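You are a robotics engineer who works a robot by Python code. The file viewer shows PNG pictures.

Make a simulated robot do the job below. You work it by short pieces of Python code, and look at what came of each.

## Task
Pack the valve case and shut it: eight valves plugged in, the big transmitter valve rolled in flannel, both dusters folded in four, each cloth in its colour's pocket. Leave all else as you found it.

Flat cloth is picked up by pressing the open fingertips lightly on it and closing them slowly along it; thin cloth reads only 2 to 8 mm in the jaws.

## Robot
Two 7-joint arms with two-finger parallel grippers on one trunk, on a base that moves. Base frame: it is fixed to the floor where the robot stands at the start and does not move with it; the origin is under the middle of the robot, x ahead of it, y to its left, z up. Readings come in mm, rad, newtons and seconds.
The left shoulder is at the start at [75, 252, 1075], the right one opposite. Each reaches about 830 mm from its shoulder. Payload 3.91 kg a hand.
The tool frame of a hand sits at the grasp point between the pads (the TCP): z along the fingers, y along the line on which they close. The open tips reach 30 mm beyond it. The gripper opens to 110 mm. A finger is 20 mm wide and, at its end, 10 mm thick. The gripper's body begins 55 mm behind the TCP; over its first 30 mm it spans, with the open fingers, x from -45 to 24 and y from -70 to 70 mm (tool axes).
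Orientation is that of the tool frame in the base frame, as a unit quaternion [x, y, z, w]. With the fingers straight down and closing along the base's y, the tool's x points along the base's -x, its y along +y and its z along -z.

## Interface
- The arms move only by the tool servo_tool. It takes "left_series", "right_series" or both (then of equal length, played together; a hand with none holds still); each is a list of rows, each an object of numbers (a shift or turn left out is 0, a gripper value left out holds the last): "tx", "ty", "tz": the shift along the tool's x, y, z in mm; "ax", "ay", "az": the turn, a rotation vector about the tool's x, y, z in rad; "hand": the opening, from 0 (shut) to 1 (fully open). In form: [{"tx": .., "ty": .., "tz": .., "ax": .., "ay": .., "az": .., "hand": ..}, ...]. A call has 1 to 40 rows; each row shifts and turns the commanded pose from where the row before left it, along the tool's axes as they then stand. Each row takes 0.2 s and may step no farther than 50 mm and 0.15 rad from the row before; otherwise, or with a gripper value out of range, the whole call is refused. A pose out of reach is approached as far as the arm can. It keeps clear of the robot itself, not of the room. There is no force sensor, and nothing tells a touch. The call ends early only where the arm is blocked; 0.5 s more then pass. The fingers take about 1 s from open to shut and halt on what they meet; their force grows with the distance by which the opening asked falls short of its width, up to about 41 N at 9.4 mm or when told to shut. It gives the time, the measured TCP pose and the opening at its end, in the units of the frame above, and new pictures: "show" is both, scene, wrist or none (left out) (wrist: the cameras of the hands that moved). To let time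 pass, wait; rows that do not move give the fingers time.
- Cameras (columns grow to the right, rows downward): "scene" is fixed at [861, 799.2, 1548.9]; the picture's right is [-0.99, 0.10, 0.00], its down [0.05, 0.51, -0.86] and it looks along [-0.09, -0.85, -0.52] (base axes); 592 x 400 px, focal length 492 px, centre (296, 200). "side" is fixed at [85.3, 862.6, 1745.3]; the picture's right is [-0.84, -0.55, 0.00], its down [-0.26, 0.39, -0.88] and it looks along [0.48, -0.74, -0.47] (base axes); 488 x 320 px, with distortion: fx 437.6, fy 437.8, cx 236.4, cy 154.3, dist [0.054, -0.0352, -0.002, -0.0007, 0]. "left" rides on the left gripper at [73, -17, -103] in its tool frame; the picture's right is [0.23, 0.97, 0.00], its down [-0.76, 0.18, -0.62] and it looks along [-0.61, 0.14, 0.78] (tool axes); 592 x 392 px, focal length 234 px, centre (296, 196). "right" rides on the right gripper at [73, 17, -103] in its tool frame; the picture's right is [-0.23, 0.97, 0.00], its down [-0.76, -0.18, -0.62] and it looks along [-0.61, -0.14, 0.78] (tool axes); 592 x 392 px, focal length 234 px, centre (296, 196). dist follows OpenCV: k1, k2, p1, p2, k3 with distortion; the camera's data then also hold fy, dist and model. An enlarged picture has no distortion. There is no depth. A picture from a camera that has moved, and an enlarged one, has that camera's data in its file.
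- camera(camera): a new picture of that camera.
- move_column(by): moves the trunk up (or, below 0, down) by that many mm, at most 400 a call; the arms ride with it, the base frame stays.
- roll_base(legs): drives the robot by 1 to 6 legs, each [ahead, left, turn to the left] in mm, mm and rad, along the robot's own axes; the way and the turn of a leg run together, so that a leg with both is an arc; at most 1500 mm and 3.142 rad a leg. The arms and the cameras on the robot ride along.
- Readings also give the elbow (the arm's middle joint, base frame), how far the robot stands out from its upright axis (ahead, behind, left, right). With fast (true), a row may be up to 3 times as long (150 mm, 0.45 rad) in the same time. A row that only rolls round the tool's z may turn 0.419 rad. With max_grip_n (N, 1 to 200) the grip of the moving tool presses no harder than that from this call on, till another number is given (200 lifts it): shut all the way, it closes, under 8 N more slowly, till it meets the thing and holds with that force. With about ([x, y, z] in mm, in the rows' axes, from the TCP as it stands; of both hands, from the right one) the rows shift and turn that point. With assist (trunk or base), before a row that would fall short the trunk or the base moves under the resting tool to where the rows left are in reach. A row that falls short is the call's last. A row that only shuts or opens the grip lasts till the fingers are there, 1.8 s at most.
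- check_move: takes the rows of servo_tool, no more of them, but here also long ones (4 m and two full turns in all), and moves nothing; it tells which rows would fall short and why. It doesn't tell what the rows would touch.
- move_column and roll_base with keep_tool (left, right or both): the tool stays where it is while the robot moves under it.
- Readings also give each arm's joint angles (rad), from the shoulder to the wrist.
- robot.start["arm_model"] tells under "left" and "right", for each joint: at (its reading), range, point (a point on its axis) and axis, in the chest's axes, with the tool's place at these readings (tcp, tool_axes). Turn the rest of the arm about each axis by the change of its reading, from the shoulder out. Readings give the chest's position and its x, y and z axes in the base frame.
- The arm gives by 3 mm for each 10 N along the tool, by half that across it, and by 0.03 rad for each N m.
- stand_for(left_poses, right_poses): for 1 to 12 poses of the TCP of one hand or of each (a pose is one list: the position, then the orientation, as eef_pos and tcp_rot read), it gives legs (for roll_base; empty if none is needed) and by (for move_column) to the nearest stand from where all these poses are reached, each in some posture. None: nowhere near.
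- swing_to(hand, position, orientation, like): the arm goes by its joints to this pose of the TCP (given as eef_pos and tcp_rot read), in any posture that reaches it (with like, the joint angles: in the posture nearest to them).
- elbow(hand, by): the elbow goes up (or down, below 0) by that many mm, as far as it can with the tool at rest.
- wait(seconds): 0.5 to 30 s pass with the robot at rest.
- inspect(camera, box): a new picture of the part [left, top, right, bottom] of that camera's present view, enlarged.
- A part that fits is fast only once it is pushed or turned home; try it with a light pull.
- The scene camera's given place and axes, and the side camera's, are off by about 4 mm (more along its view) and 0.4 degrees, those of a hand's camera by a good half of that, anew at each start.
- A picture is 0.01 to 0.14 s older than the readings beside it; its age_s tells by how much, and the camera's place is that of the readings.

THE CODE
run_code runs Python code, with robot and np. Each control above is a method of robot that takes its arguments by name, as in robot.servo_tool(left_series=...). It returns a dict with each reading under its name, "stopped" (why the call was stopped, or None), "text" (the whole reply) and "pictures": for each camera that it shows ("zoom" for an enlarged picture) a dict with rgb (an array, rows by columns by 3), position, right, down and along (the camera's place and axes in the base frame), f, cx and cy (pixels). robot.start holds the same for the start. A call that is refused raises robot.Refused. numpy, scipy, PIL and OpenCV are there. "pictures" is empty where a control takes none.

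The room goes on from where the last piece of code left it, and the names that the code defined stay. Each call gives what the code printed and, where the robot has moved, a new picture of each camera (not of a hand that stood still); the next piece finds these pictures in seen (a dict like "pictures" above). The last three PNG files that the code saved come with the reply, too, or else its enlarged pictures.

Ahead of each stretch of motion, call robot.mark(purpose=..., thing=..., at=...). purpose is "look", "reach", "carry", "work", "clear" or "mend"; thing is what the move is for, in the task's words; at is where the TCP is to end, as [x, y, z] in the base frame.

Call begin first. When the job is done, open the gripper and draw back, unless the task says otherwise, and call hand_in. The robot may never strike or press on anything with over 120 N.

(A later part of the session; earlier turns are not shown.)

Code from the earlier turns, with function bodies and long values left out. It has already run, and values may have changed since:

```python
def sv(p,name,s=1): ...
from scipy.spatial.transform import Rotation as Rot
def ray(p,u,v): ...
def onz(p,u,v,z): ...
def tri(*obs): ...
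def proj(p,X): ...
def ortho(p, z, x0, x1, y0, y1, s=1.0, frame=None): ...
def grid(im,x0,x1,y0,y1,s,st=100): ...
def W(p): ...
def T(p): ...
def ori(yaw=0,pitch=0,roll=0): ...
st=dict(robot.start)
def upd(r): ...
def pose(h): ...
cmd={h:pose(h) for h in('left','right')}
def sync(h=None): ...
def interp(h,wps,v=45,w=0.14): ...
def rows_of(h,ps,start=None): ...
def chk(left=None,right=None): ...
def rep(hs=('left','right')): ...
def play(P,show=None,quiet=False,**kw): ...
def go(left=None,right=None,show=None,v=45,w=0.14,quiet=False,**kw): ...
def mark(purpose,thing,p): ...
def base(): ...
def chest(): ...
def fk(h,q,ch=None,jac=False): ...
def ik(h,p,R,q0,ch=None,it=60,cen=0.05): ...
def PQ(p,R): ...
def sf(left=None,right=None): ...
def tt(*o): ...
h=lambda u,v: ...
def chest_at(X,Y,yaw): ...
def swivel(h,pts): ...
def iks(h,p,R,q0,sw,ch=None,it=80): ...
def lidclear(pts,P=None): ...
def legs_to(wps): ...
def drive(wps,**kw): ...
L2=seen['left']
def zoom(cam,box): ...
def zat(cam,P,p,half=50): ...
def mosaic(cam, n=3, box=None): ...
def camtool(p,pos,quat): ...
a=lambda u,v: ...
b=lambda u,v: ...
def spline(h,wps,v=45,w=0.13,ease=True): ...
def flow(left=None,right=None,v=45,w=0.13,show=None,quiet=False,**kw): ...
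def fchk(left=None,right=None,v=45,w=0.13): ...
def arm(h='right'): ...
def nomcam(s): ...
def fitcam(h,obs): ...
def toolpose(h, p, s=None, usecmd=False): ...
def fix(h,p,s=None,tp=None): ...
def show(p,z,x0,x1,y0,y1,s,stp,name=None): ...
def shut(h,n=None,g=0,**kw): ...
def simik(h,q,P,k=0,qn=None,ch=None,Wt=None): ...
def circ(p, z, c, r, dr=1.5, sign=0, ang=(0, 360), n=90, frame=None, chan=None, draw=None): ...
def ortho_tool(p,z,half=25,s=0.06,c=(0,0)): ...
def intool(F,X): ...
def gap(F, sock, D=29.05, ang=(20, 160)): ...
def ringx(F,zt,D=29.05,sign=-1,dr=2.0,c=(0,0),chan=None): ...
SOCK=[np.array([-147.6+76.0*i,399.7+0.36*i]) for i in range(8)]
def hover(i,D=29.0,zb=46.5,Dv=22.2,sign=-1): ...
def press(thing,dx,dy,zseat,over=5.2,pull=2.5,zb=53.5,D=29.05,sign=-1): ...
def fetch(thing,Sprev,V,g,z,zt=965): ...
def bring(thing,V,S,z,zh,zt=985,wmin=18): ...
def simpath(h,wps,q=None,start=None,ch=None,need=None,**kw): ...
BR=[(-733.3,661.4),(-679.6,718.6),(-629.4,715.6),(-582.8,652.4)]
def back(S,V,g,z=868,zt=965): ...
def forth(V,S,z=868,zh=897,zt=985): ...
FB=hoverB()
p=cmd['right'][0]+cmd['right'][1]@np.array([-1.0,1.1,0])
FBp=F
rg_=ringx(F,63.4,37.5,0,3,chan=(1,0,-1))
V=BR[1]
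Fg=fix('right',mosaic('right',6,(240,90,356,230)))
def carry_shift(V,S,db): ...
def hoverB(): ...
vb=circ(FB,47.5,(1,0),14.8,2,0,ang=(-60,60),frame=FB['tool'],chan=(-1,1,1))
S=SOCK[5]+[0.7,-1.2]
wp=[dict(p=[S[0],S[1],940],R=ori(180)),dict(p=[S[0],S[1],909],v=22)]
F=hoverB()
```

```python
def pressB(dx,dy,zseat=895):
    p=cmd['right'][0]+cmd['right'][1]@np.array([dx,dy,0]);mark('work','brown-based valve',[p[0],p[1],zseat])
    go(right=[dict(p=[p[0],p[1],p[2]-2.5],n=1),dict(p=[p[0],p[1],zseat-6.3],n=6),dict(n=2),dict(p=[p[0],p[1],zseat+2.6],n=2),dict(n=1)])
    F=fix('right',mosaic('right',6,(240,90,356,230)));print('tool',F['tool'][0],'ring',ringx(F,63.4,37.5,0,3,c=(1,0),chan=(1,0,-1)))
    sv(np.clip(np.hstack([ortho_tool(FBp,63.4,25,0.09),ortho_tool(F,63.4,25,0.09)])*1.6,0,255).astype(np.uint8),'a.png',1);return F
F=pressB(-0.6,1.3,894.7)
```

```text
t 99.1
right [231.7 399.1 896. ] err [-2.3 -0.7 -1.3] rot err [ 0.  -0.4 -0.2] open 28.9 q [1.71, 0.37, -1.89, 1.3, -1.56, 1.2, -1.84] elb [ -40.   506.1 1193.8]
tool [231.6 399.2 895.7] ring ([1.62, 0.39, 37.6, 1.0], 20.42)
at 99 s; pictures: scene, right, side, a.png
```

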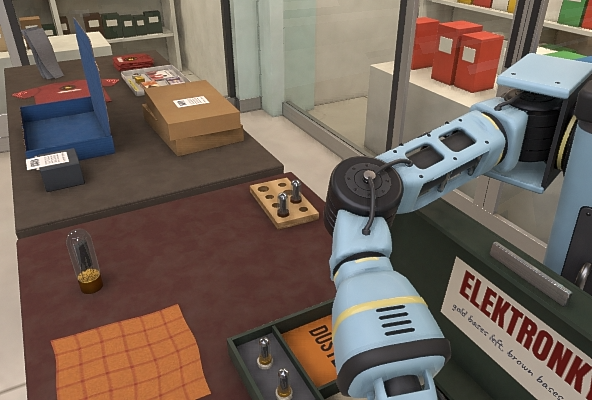

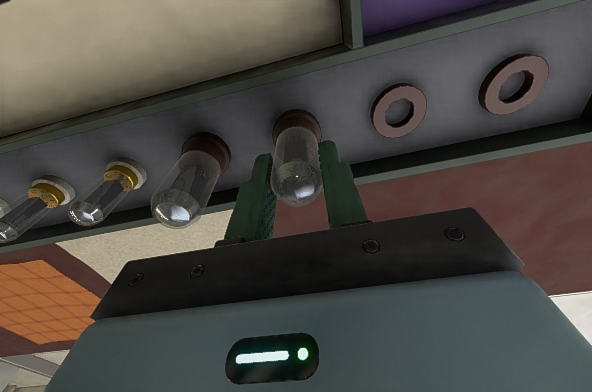

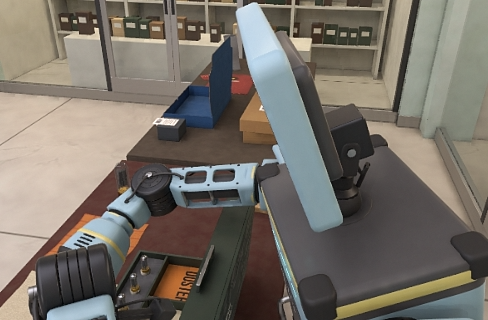

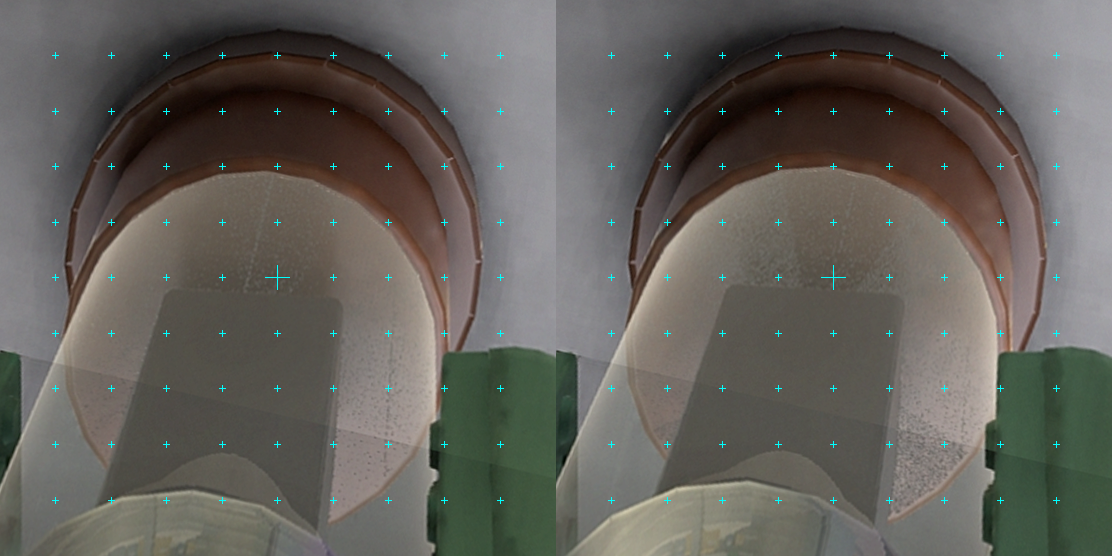

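```python
cmd['right']=(cmd['right'][0]+[-1.7,-0.3,0.4],Rot.from_rotvec(np.radians([0.05,-0.3,-0.15])).as_matrix()@cmd['right'][1])
V=(BR[2][0]+0.7,BR[2][1]-0.2);fetch('brown-based valve',None,V,46,878,985)
Fg=fix('right',mosaic('right',6,(240,90,356,230)));sv(ortho_tool(Fg,47.5,30,0.1),'b.png',0.6)
c=circ(Fg,59.5,(0,0),17.2,2.5,0,ang=(-100,100),frame=Fg['tool']);print(Fg['tool'][0],c);assert np.hypot(c[0],c[1])<2.6
shut('right',22);assert st['right_opening']>26
S=SOCK[6]+[0,-1];wp=forth(V,S,878,909,1000)[:-2];wp[-1]=dict(p=[S[0]-15,S[1]+25,990],R=ori(180))
mark('carry','brown-based valve',[S[0],S[1],909]);simpath('right',wp)
assert fchk(right=wp);flow(right=wp);arm()
for sw in (None,24,28,32):
    q=st['right_joint angles'] if sw is None else iks('right',*cmd['right'],st['right_joint angles'],sw)[0]
    print(sw,fk('right',q)[2][3][2].round(),end=' ');simpath('right',[dict(p=[S[0],S[1],940],R=ori(180)),dict(p=[S[0],S[1],895])],q)
```

```text
t 100.2 right opening 46.0 None
end q [2.27, 2.19, -2.05, 0.87, -1.72, 1.33, -2.46] swivel -1 min clear 98 min margin 0.34 err 0.0
27 rows: every row is in reach
t 106.0
right [-627.6  715.8  880.9] err [1.1 0.4 2.9] rot err [-0.1  0.2  0.1] open 46.0 q [2.27, 2.19, -2.05, 0.87, -1.72, 1.33, -2.46] elb [-378.5  880.  1147.6]
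swivel -2 lid clear 157 chest [ 172.3  940.6 1240. ] [-488.0, 26.0]
[-628.1  715.8  880.2] [-0.29, -0.49, 34.31, 0.94]
t 107.2 right opening 28.9 None
end q [1.84, 0.25, -1.81, 1.32, -1.47, 1.36, -1.75] swivel 12 min clear 108 min margin 0.34 err 0.0
27 rows: every row is in reach
t 113.1
right [293.6 425.2 989.4] err [ 0.6 -0.7 -0.6] rot err [ 0.1  0.3 -0.2] open 28.8 q [1.84, 0.24, -1.8, 1.3, -1.48, 1.37, -1.75] elb [   3.7  510.1 1239.2]
swivel 12 lid clear 116 chest [ 171.6  942.4 1239.1] [-488.0, 26.0]
None 1239.0 end q [1.67, 0.12, -1.85, 1.0, -1.53, 1.25, -1.9] swivel 12 min clear 78 min margin 0.52 err 0.0
24 1275.0 end q [1.76, 0.09, -2.05, 1.0, -1.34, 1.15, -1.92] swivel 24 min clear 88 min margin 0.49 err 0.0
28 1285.0 end q [1.79, 0.07, -2.11, 1.0, -1.28, 1.11, -1.93] swivel 27 min clear 91 min margin 0.46 err 0.0
32 1295.0 end q [1.81, 0.05, -2.17, 1.0, -1.21, 1.08, -1.94] swivel 31 min clear 93 min margin 0.4 err 0.0
at 113 s; pictures: scene, right, side, b.png
```

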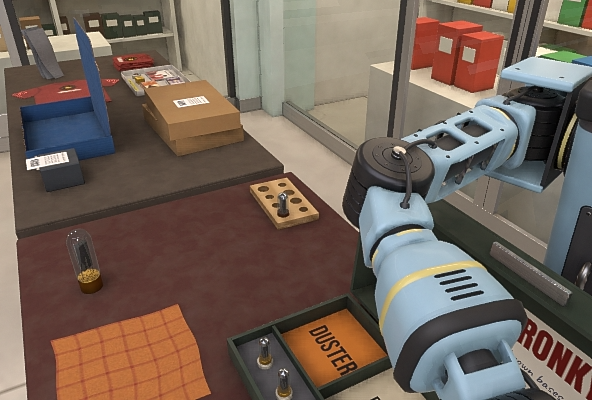

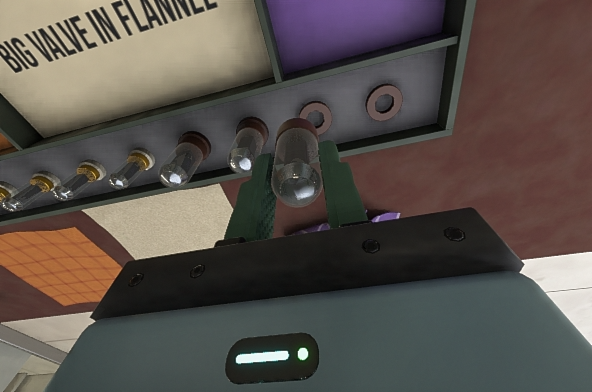

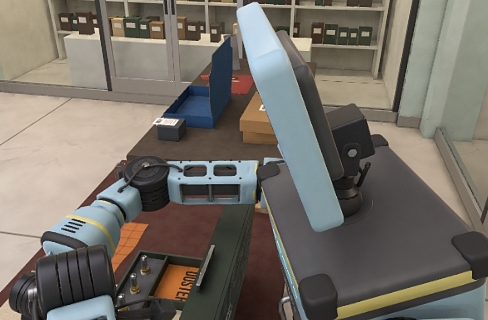

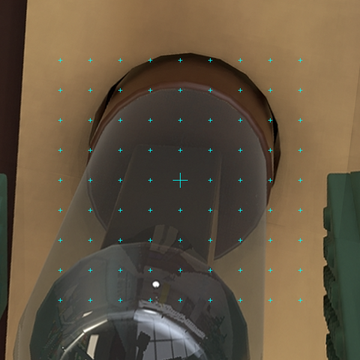

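```python
r=upd(robot.elbow(hand='right',by=40));arm()
wp=[dict(p=[S[0],S[1],940],R=ori(180)),dict(p=[S[0],S[1],910],v=22)]
flow(right=wp);arm();F=hoverB()
```

```text
swivel 26 lid clear 129 chest [ 171.7  942.  1238.7] [-488.0, 26.0]
t 115.4
right [308.1 400.2 909.9] err [ 0.1 -0.7 -0.1] rot err [ 0.1  0.3 -0.2] open 28.8 q [1.79, 0.09, -2.05, 1.02, -1.32, 1.16, -1.91] elb [  51.9  522.4 1217.8]
swivel 24 lid clear 94 chest [ 172.   941.9 1238.8] [-488.0, 26.0]
tool [308.7 400.6 909.5] socket in tool 78.5 [0.88, 1.2, 37.69, 1.0] edge 19.72 valve [0.61, 0.19, 29.29, 0.96] edge 15.25
at 115 s; pictures: scene, right, side, a.png
```

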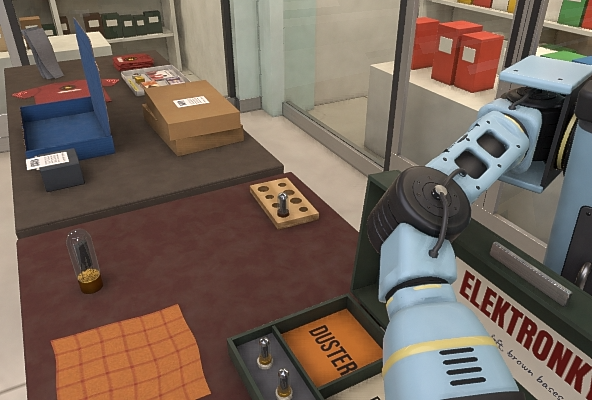

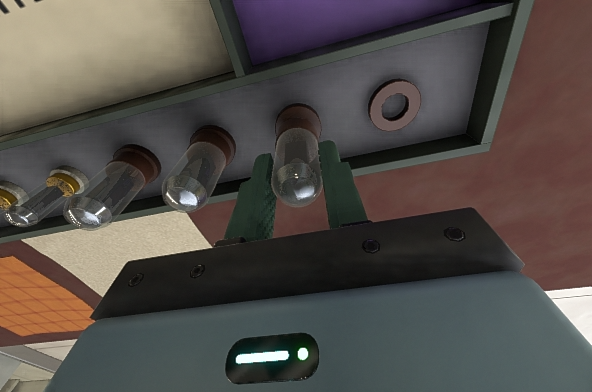

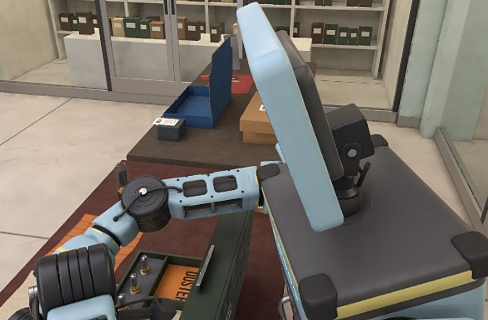

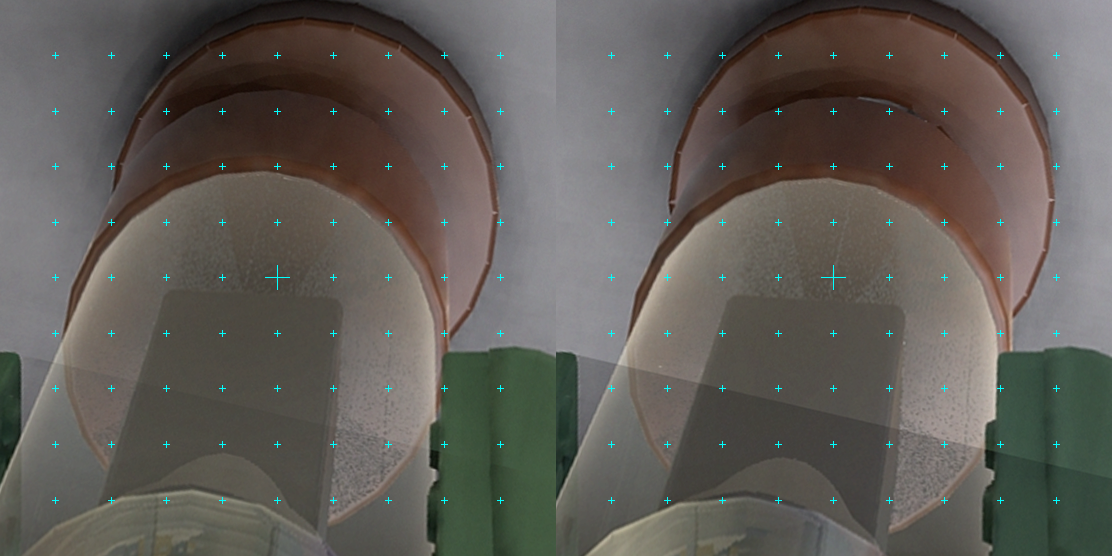

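```python
F=pressB(0.25,0.8,895.5)
```

```text
t 118.1
right [308.9 400.4 896.1] err [ 0.1 -0.8 -2. ] rot err [-0.1  0.2 -0.2] open 28.8 q [1.77, 0.08, -2.05, 1.0, -1.33, 1.14, -1.91] elb [  55.2  527.8 1208.7]
tool [308.4 400.6 896.1] ring ([0.81, 0.34, 37.41, 1.0], 19.51)
at 118 s; pictures: scene, right, side, a.png
```

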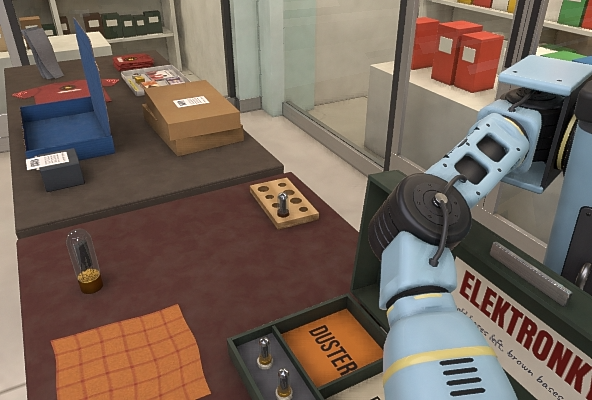

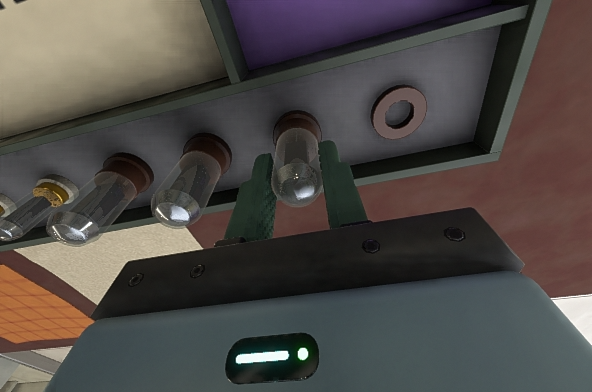

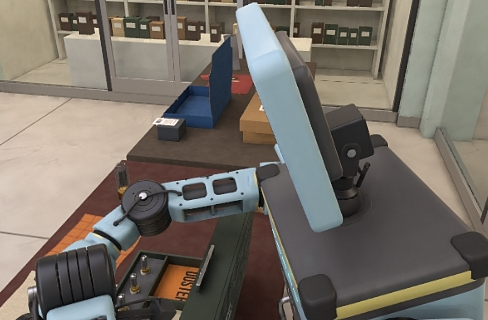

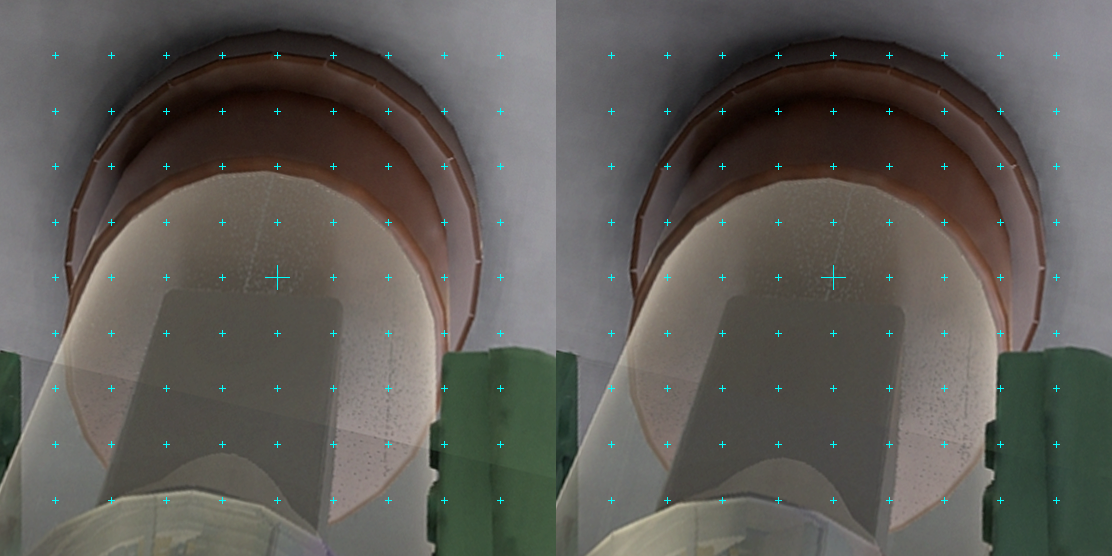

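```python
V=(BR[3][0]-0.3,BR[3][1]-0.2);fetch('brown-based valve',None,V,46,877,985)
Fg=fix('right',mosaic('right',6,(240,90,356,230)));sv(ortho_tool(Fg,47.5,30,0.1),'b.png',0.6)
c=circ(Fg,59.5,(0,0),17.2,2.5,0,ang=(-100,100),frame=Fg['tool']);print(Fg['tool'][0],c);assert np.hypot(c[0],c[1])<2.6
carry_shift(V,SOCK[7],200)
```

```text
t 118.7 right opening 45.9 None
end q [2.53, 2.24, -2.02, 1.08, -2.02, 1.5, -2.28] swivel -20 min clear 100 min margin 0.22 err 0.0
29 rows: every row is in reach
t 124.9
right [-583.8  651.6  879.3] err [-0.7 -0.6  2.3] rot err [-0.   0.3 -0.1] open 45.9 q [2.34, 2.19, -2.08, 1.08, -1.81, 1.38, -2.23] elb [-374.5  872.7 1138.3]
swivel -6 lid clear 150 chest [ 170.3  941.  1237.2] [-488.0, 26.0]
[-583.8  651.9  879.4] [0.4, -0.31, 34.56, 0.97]
t 126.2 right opening 29.1 None
end q [1.98, 0.59, -1.95, 1.68, -1.46, 1.28, -1.75] swivel 17 min clear 107 min margin 0.37 err 0.0
24 rows: every row is in reach
t 131.5
right [167.6 428.  991.4] err [-1.4  0.7 -3.6] rot err [0.2 0.2 0.1] open 28.8 q [1.96, 0.6, -1.94, 1.68, -1.47, 1.28, -1.76] elb [-114.4  511.7 1271.2]
swivel 17 lid clear 128 chest [ 172.   941.6 1241.1] [-488.0, 26.0]
after shift 108.43214328722955
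t 133.9 base [ 370.1  942.2 -159.6] stopped None out [540.0, 280.0, 504.0, 493.0]
swivel 17 lid clear 107 chest [ 369.4  938.6 1240. ] [-489.0, 26.0]
None 1269.0 end q [1.77, 0.49, -1.99, 1.46, -1.55, 1.14, -1.82] swivel 19 min clear 80 min margin 0.57 err 0.0
22 1288.0 end q [1.83, 0.46, -2.09, 1.46, -1.48, 1.07, -1.83] swivel 24 min clear 88 min margin 0.48 err 0.0
28 1308.0 end q [1.9, 0.42, -2.2, 1.46, -1.4, 1.0, -1.84] swivel 30 min clear 96 min margin 0.37 err 0.0
32 1321.0 end q [1.93, 0.4, -2.27, 1.46, -1.34, 0.95, -1.85] swivel 34 min clear 101 min margin 0.3 err 0.0
at 134 s; pictures: scene, right, left, side, b.png
```

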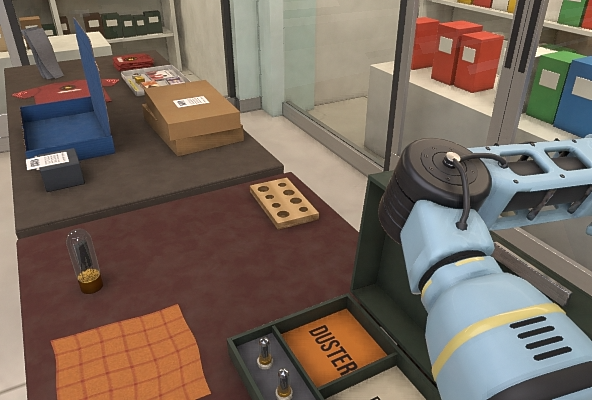

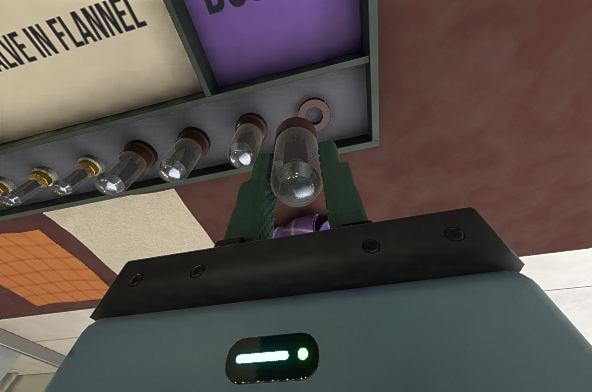

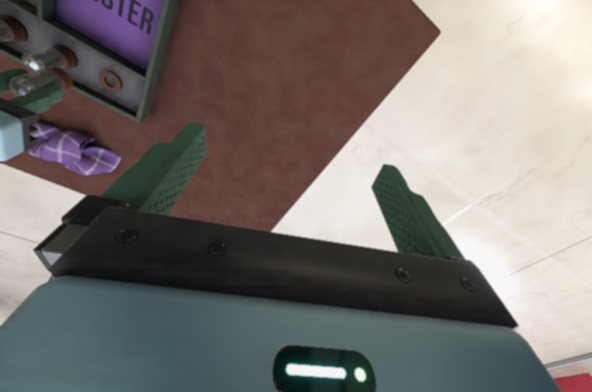

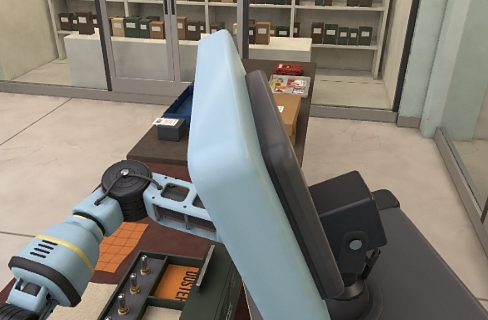

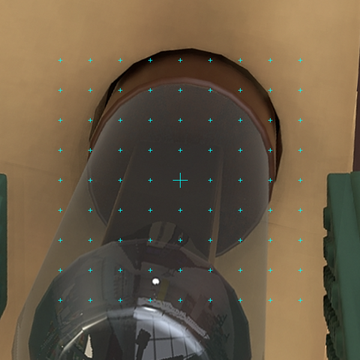

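```python
S=SOCK[7]+[0.6,-1.0];wp=[dict(p=[S[0],S[1],940],R=ori(180)),dict(p=[S[0],S[1],909.5],v=22)]
flow(right=wp);arm();F=hoverB()
```

```text
t 135.1
right [385.7 400.7 908.9] err [ 1.1 -0.6 -0.6] rot err [ 0.   0.  -0.1] open 28.8 q [1.79, 0.5, -1.97, 1.47, -1.54, 1.17, -1.82] elb [ 120.2  500.2 1218.7]
swivel 18 lid clear 83 chest [ 372.4  937.9 1240. ] [-489.0, 26.0]
tool [385.5 400.3 909.4] socket in tool 78.4 [1.05, -0.38, 37.61, 1.0] edge 19.86 valve [1.33, -0.13, 29.54, 0.99] edge 16.1
at 135 s; pictures: scene, right, side, a.png
```

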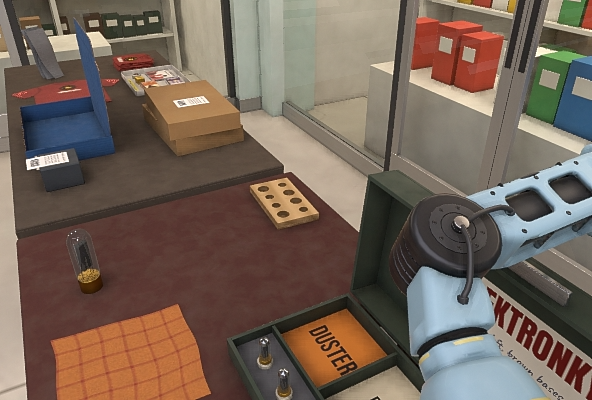

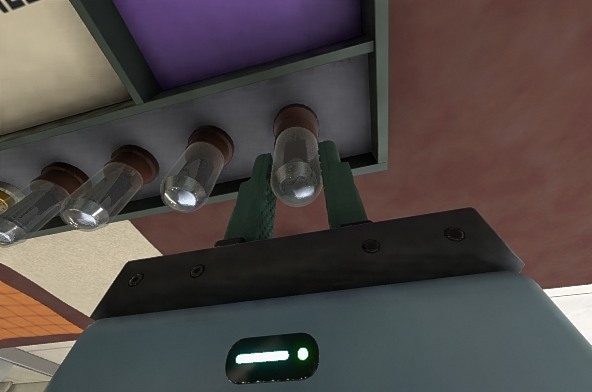

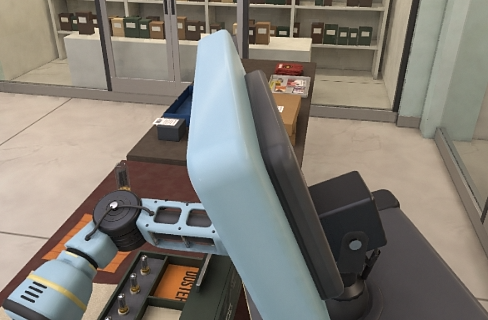

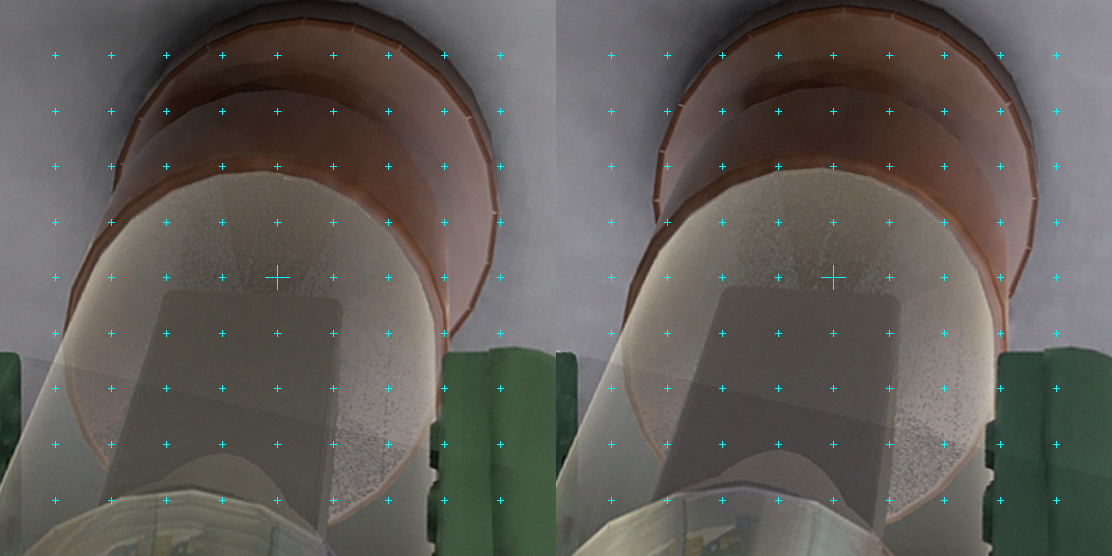

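```python
F=pressB(-0.55,-0.3,895.2)
LM3=mosaic('left',4,(0,0,592,392));sv(LM3,'b.png',0.5)
sv(zoom('left',[10,105,140,190]),'c.png',1.5)
```

```text
t 137.6
right [385.7 400.  894.7] err [ 1.4 -0.7 -3.1] rot err [ 0.1 -0.  -0.2] open 29.2 q [1.76, 0.49, -1.97, 1.45, -1.56, 1.15, -1.83] elb [ 123.4  498.9 1213.3]
tool [384.7 399.9 894.7] ring ([2.07, 0.14, 37.55, 1.0], 20.84)
at 138 s; pictures: scene, right, side, a.png, b.png, c.png
```

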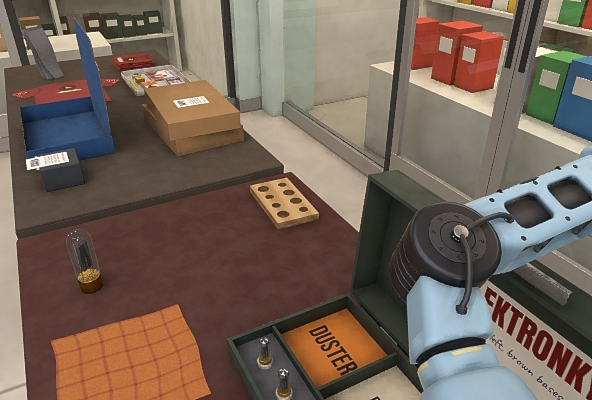

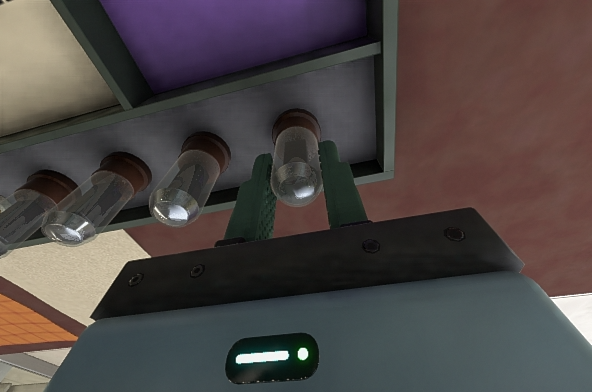

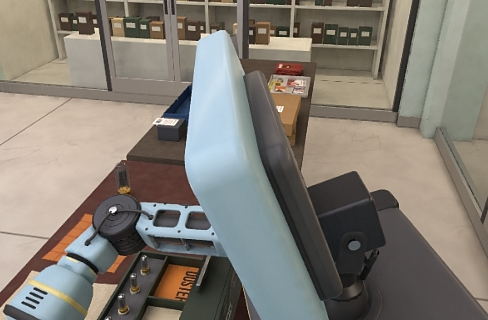

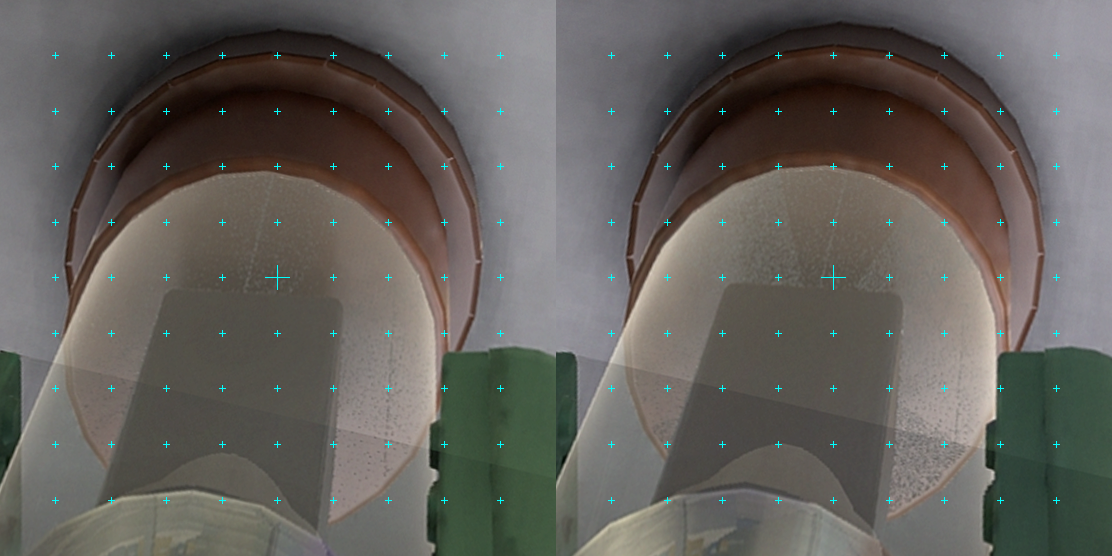

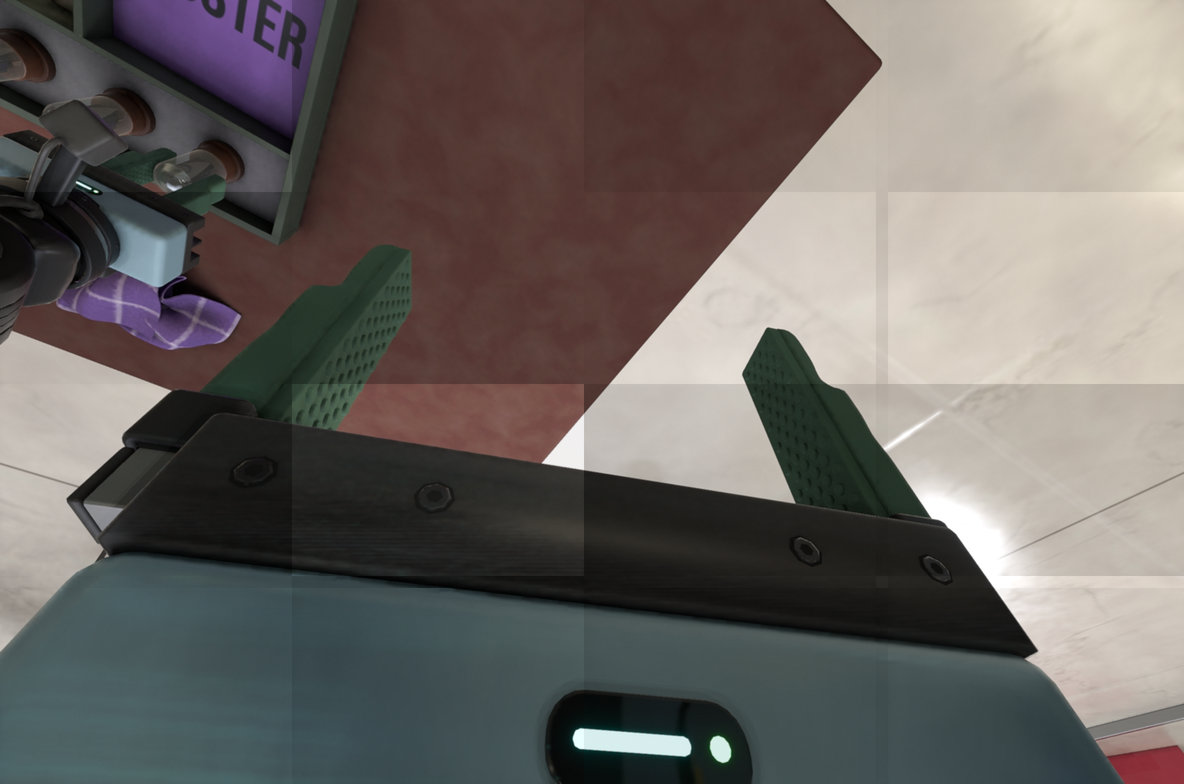

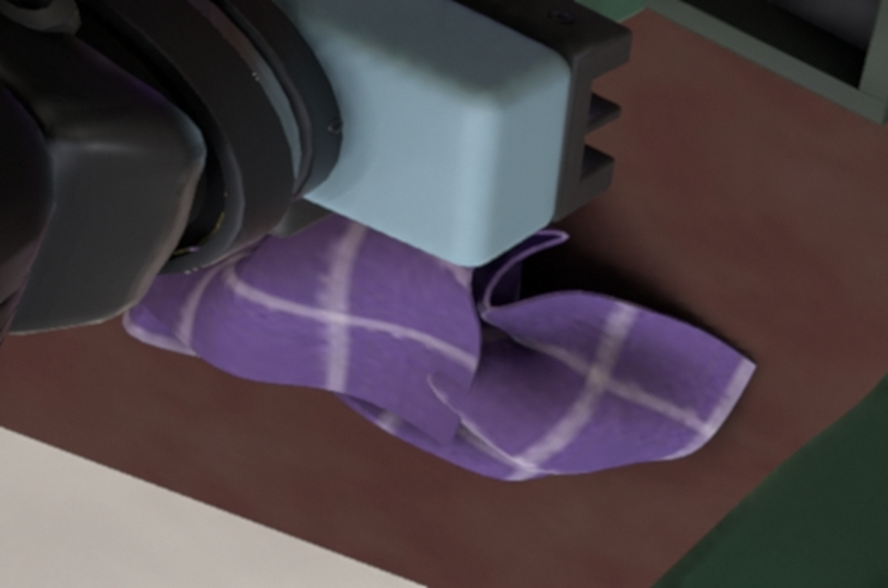

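```python
p=cmd['right'][0];mark('clear','brown-based valve',[300,500,1215]);shut('right',g=50)
wp=[dict(p=[p[0],p[1],960],g=50),dict(p=[350,440,1100],R=ori(190,8),g=85),dict(p=[310,470,1220],R=ori(200,20),g=110)]
simpath('right',wp,need=78);assert fchk(right=wp);flow(right=wp);arm()
R10=fix('right',mosaic('right',3,(0,0,592,330)));sv(R10,'a.png',0.8)
L3=fix('left',LM3)
bx=(-200,2600,-1300,1600)
sv(np.hstack([show(p,0,*bx,5,200) for p in (L2,L3,R10)]),'b.png')
```

```text
t 138.4 right opening 50.0 None
end q [2.4, 0.89, -1.74, 2.09, -1.42, 1.52, -1.96] swivel 9 min clear 85 min margin 0.42 err 0.0
9 rows: every row is in reach
t 140.6
right [ 310.6  470.5 1221.9] err [0.6 0.5 1.9] rot err [-0.1 -0.2  0. ] open 110.0 q [2.4, 0.89, -1.73, 2.09, -1.43, 1.52, -1.96] elb [ -18.5  564.4 1362. ]
swivel 8 lid clear 149 chest [ 372.   938.  1240.3] [-489.0, 26.0]
at 141 s; pictures: scene, right, side, a.png, b.png
```

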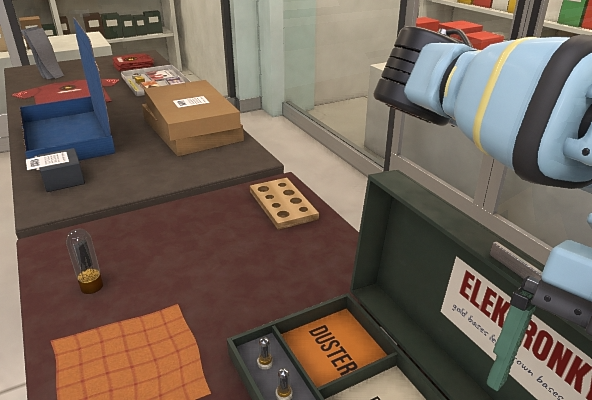

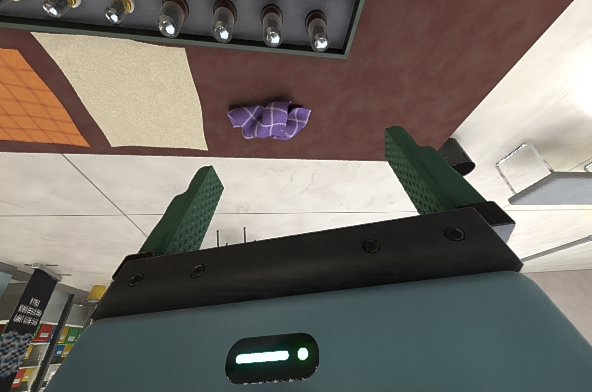

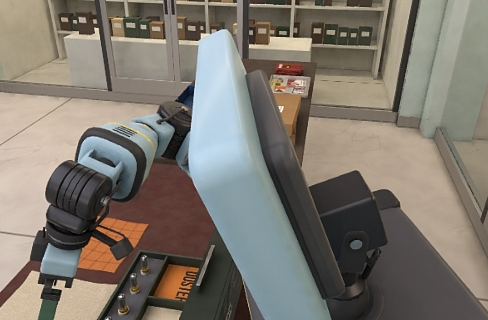

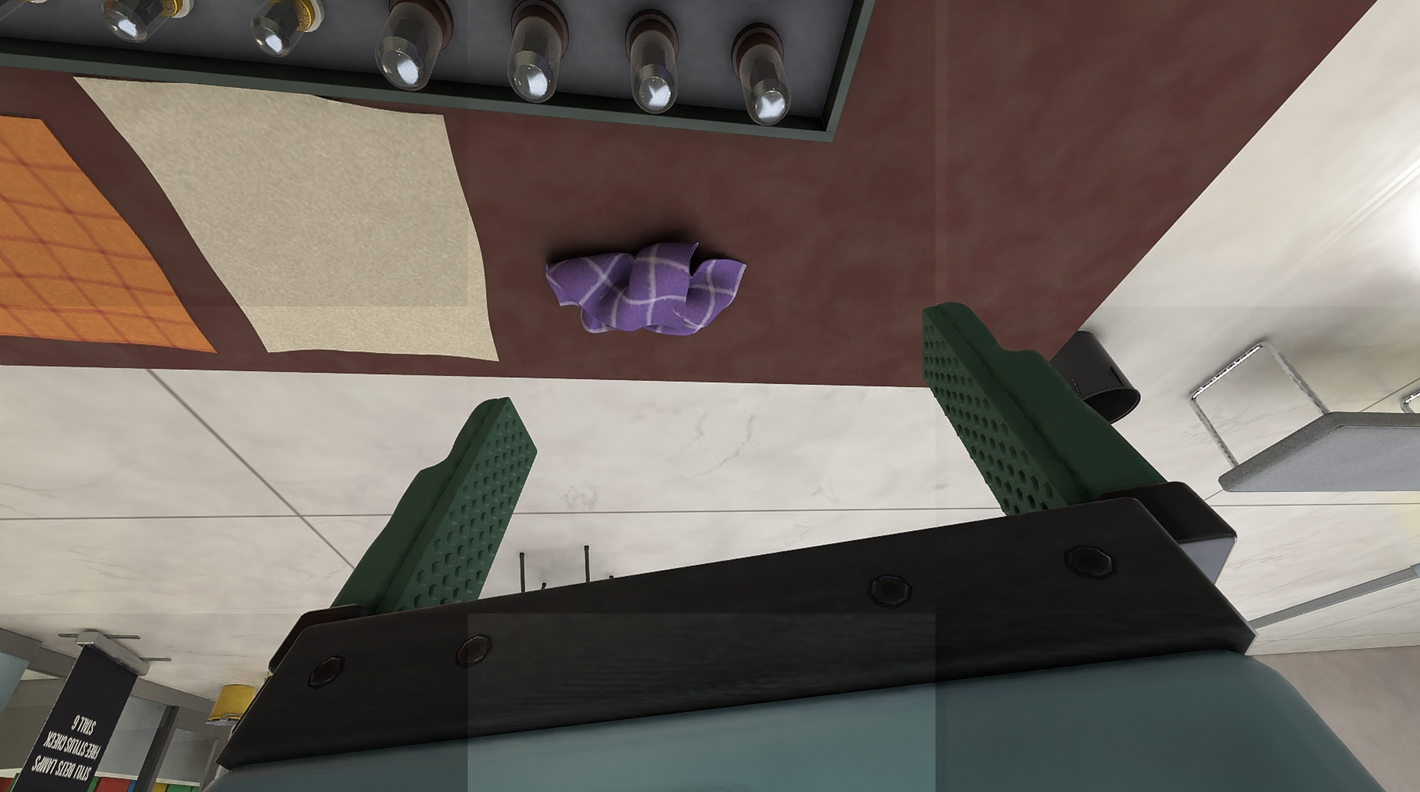

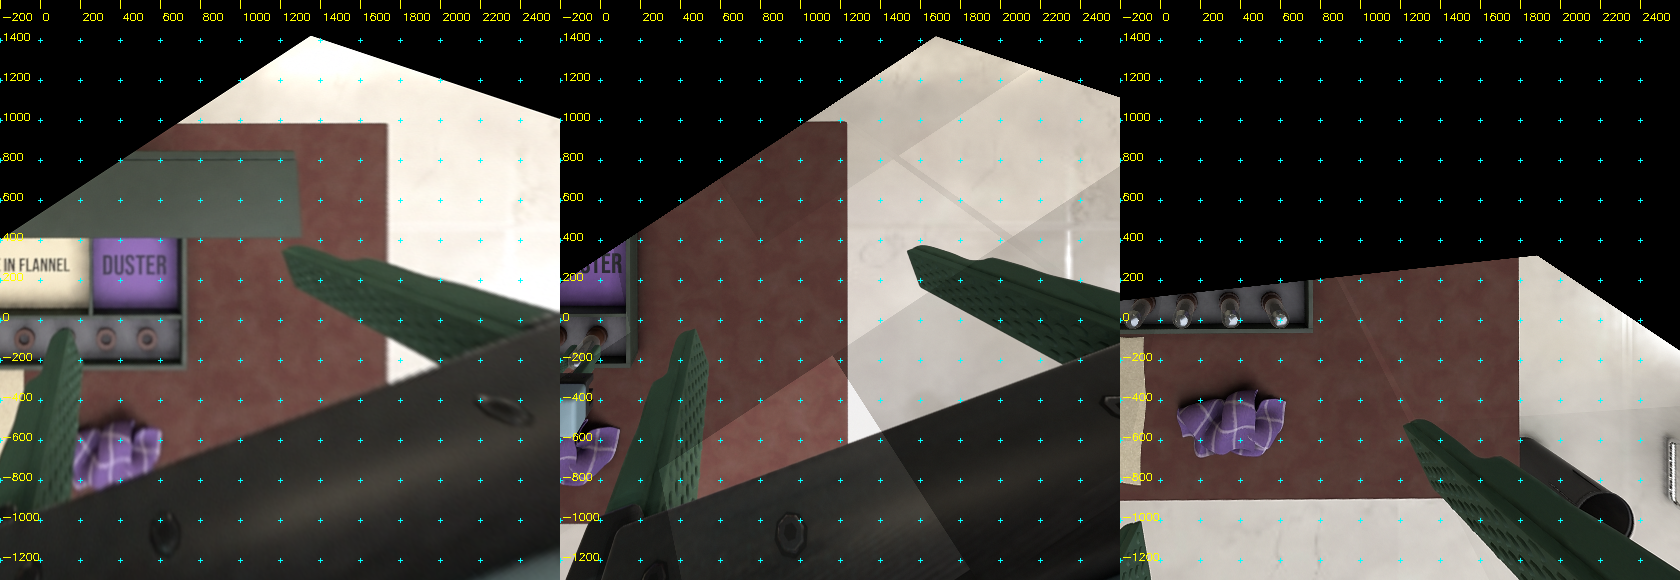

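```python
ZP1=fix('right',zoom('right',[215,85,325,158]))
wps=[(865,1200,180),(1265,800,90),(1265,0,90),(865,-400,0),(-20,-225,0)]
print(legs_to(wps))
mark('reach','big transmitter valve',[-190,173,1219])
r=drive(wps[:4]);print(r['text'] if r['stopped'] else '')
L11=seen_l=robot.camera(camera='left')['pictures']['left']
print(sf(left=[([-546,143,880],ori(-120,-60)),([-60,50,830],ori(-90))],right=[([100,50,830],ori(90)),([100,320,830],ori(90))]))
```

```text
[[-167.0345132371926, 535.0732529526917, -0.3557542108212196], [-3.946072746926147e-14, 628.3185307179587, -1.5707963267948966], [-4.898587196589413e-14, 800.0, 0.0], [-7.300234581813372e-14, 628.3185307179587, -1.5707963267948966], [175.0, 885.0, 0.0]]
t 163.9 base [ 884.6 -411.3    0.4] stopped None out [447.0, 280.0, 505.0, 560.0]

([[225.0, 675.0, 0.0], [0.0, 0.0, 0.262]], -100.0, array([ 208. , -191.3,   15.4]))
at 164 s; pictures: scene, right, left, side, 416_zoom.png
```

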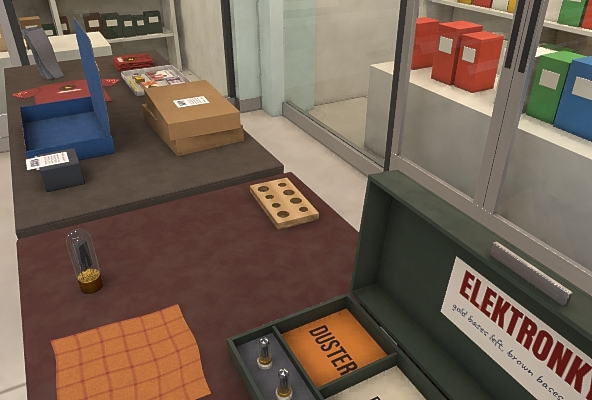

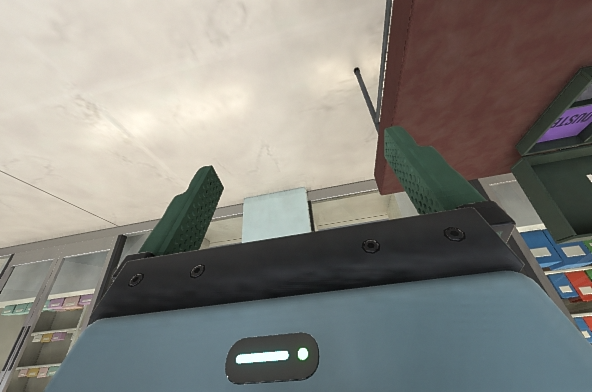

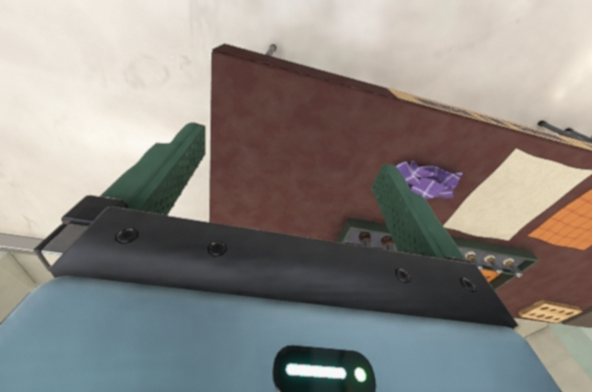

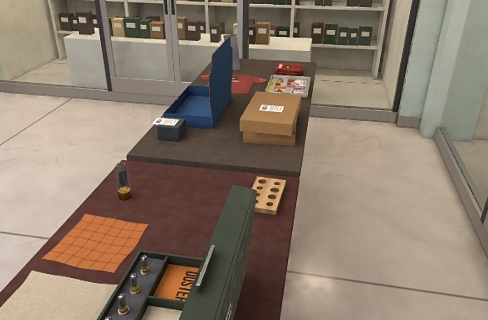

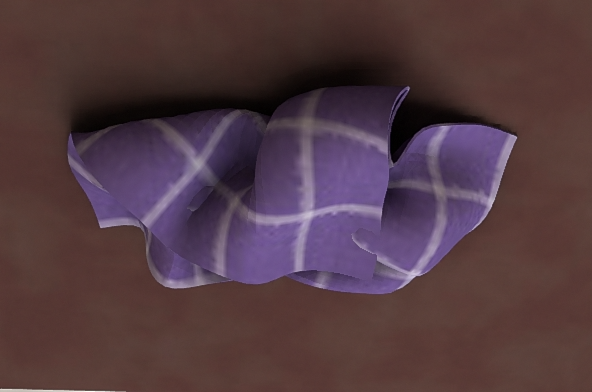

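```python
L11=fix('left',mosaic('left',4,(360,60,592,300)));sv(L11,'a.png',1.1)
print(T(onz(L11,(389-360)*4,(97-60)*4,800)),T(onz(L11,(558-360)*4,(140-60)*4,800)))
sv(LM3['rgb'][470:680,720:900],'b.png',2.5);sv(LM3['rgb'][630:800,1460:1640],'c.png',2.5)
for Y in (440,480,520,560,600):
    print(Y,sf(left=[([-270,Y,850],ori(0))],right=[([230,Y,850],ori(0))]))
```

```text
[498.7   5.  800. ] [ 58.7  -1.2 800. ]
440 ([[375.0, 675.0, 0.0]], -100.0, array([206.9, -41.3,   0.4]))
480 ([[375.0, 675.0, 0.0]], -100.0, array([206.9, -41.3,   0.4]))
520 ([[375.0, 825.0, 0.0]], -100.0, array([ 56.9, -42.4,   0.4]))
560 ([[375.0, 900.0, 0.0]], -100.0, array([-18.1, -42.9,   0.4]))
600 ([[375.0, 900.0, 0.0]], -100.0, array([-18.1, -42.9,   0.4]))
at 164 s; pictures: scene, side, a.png, b.png, c.png
```

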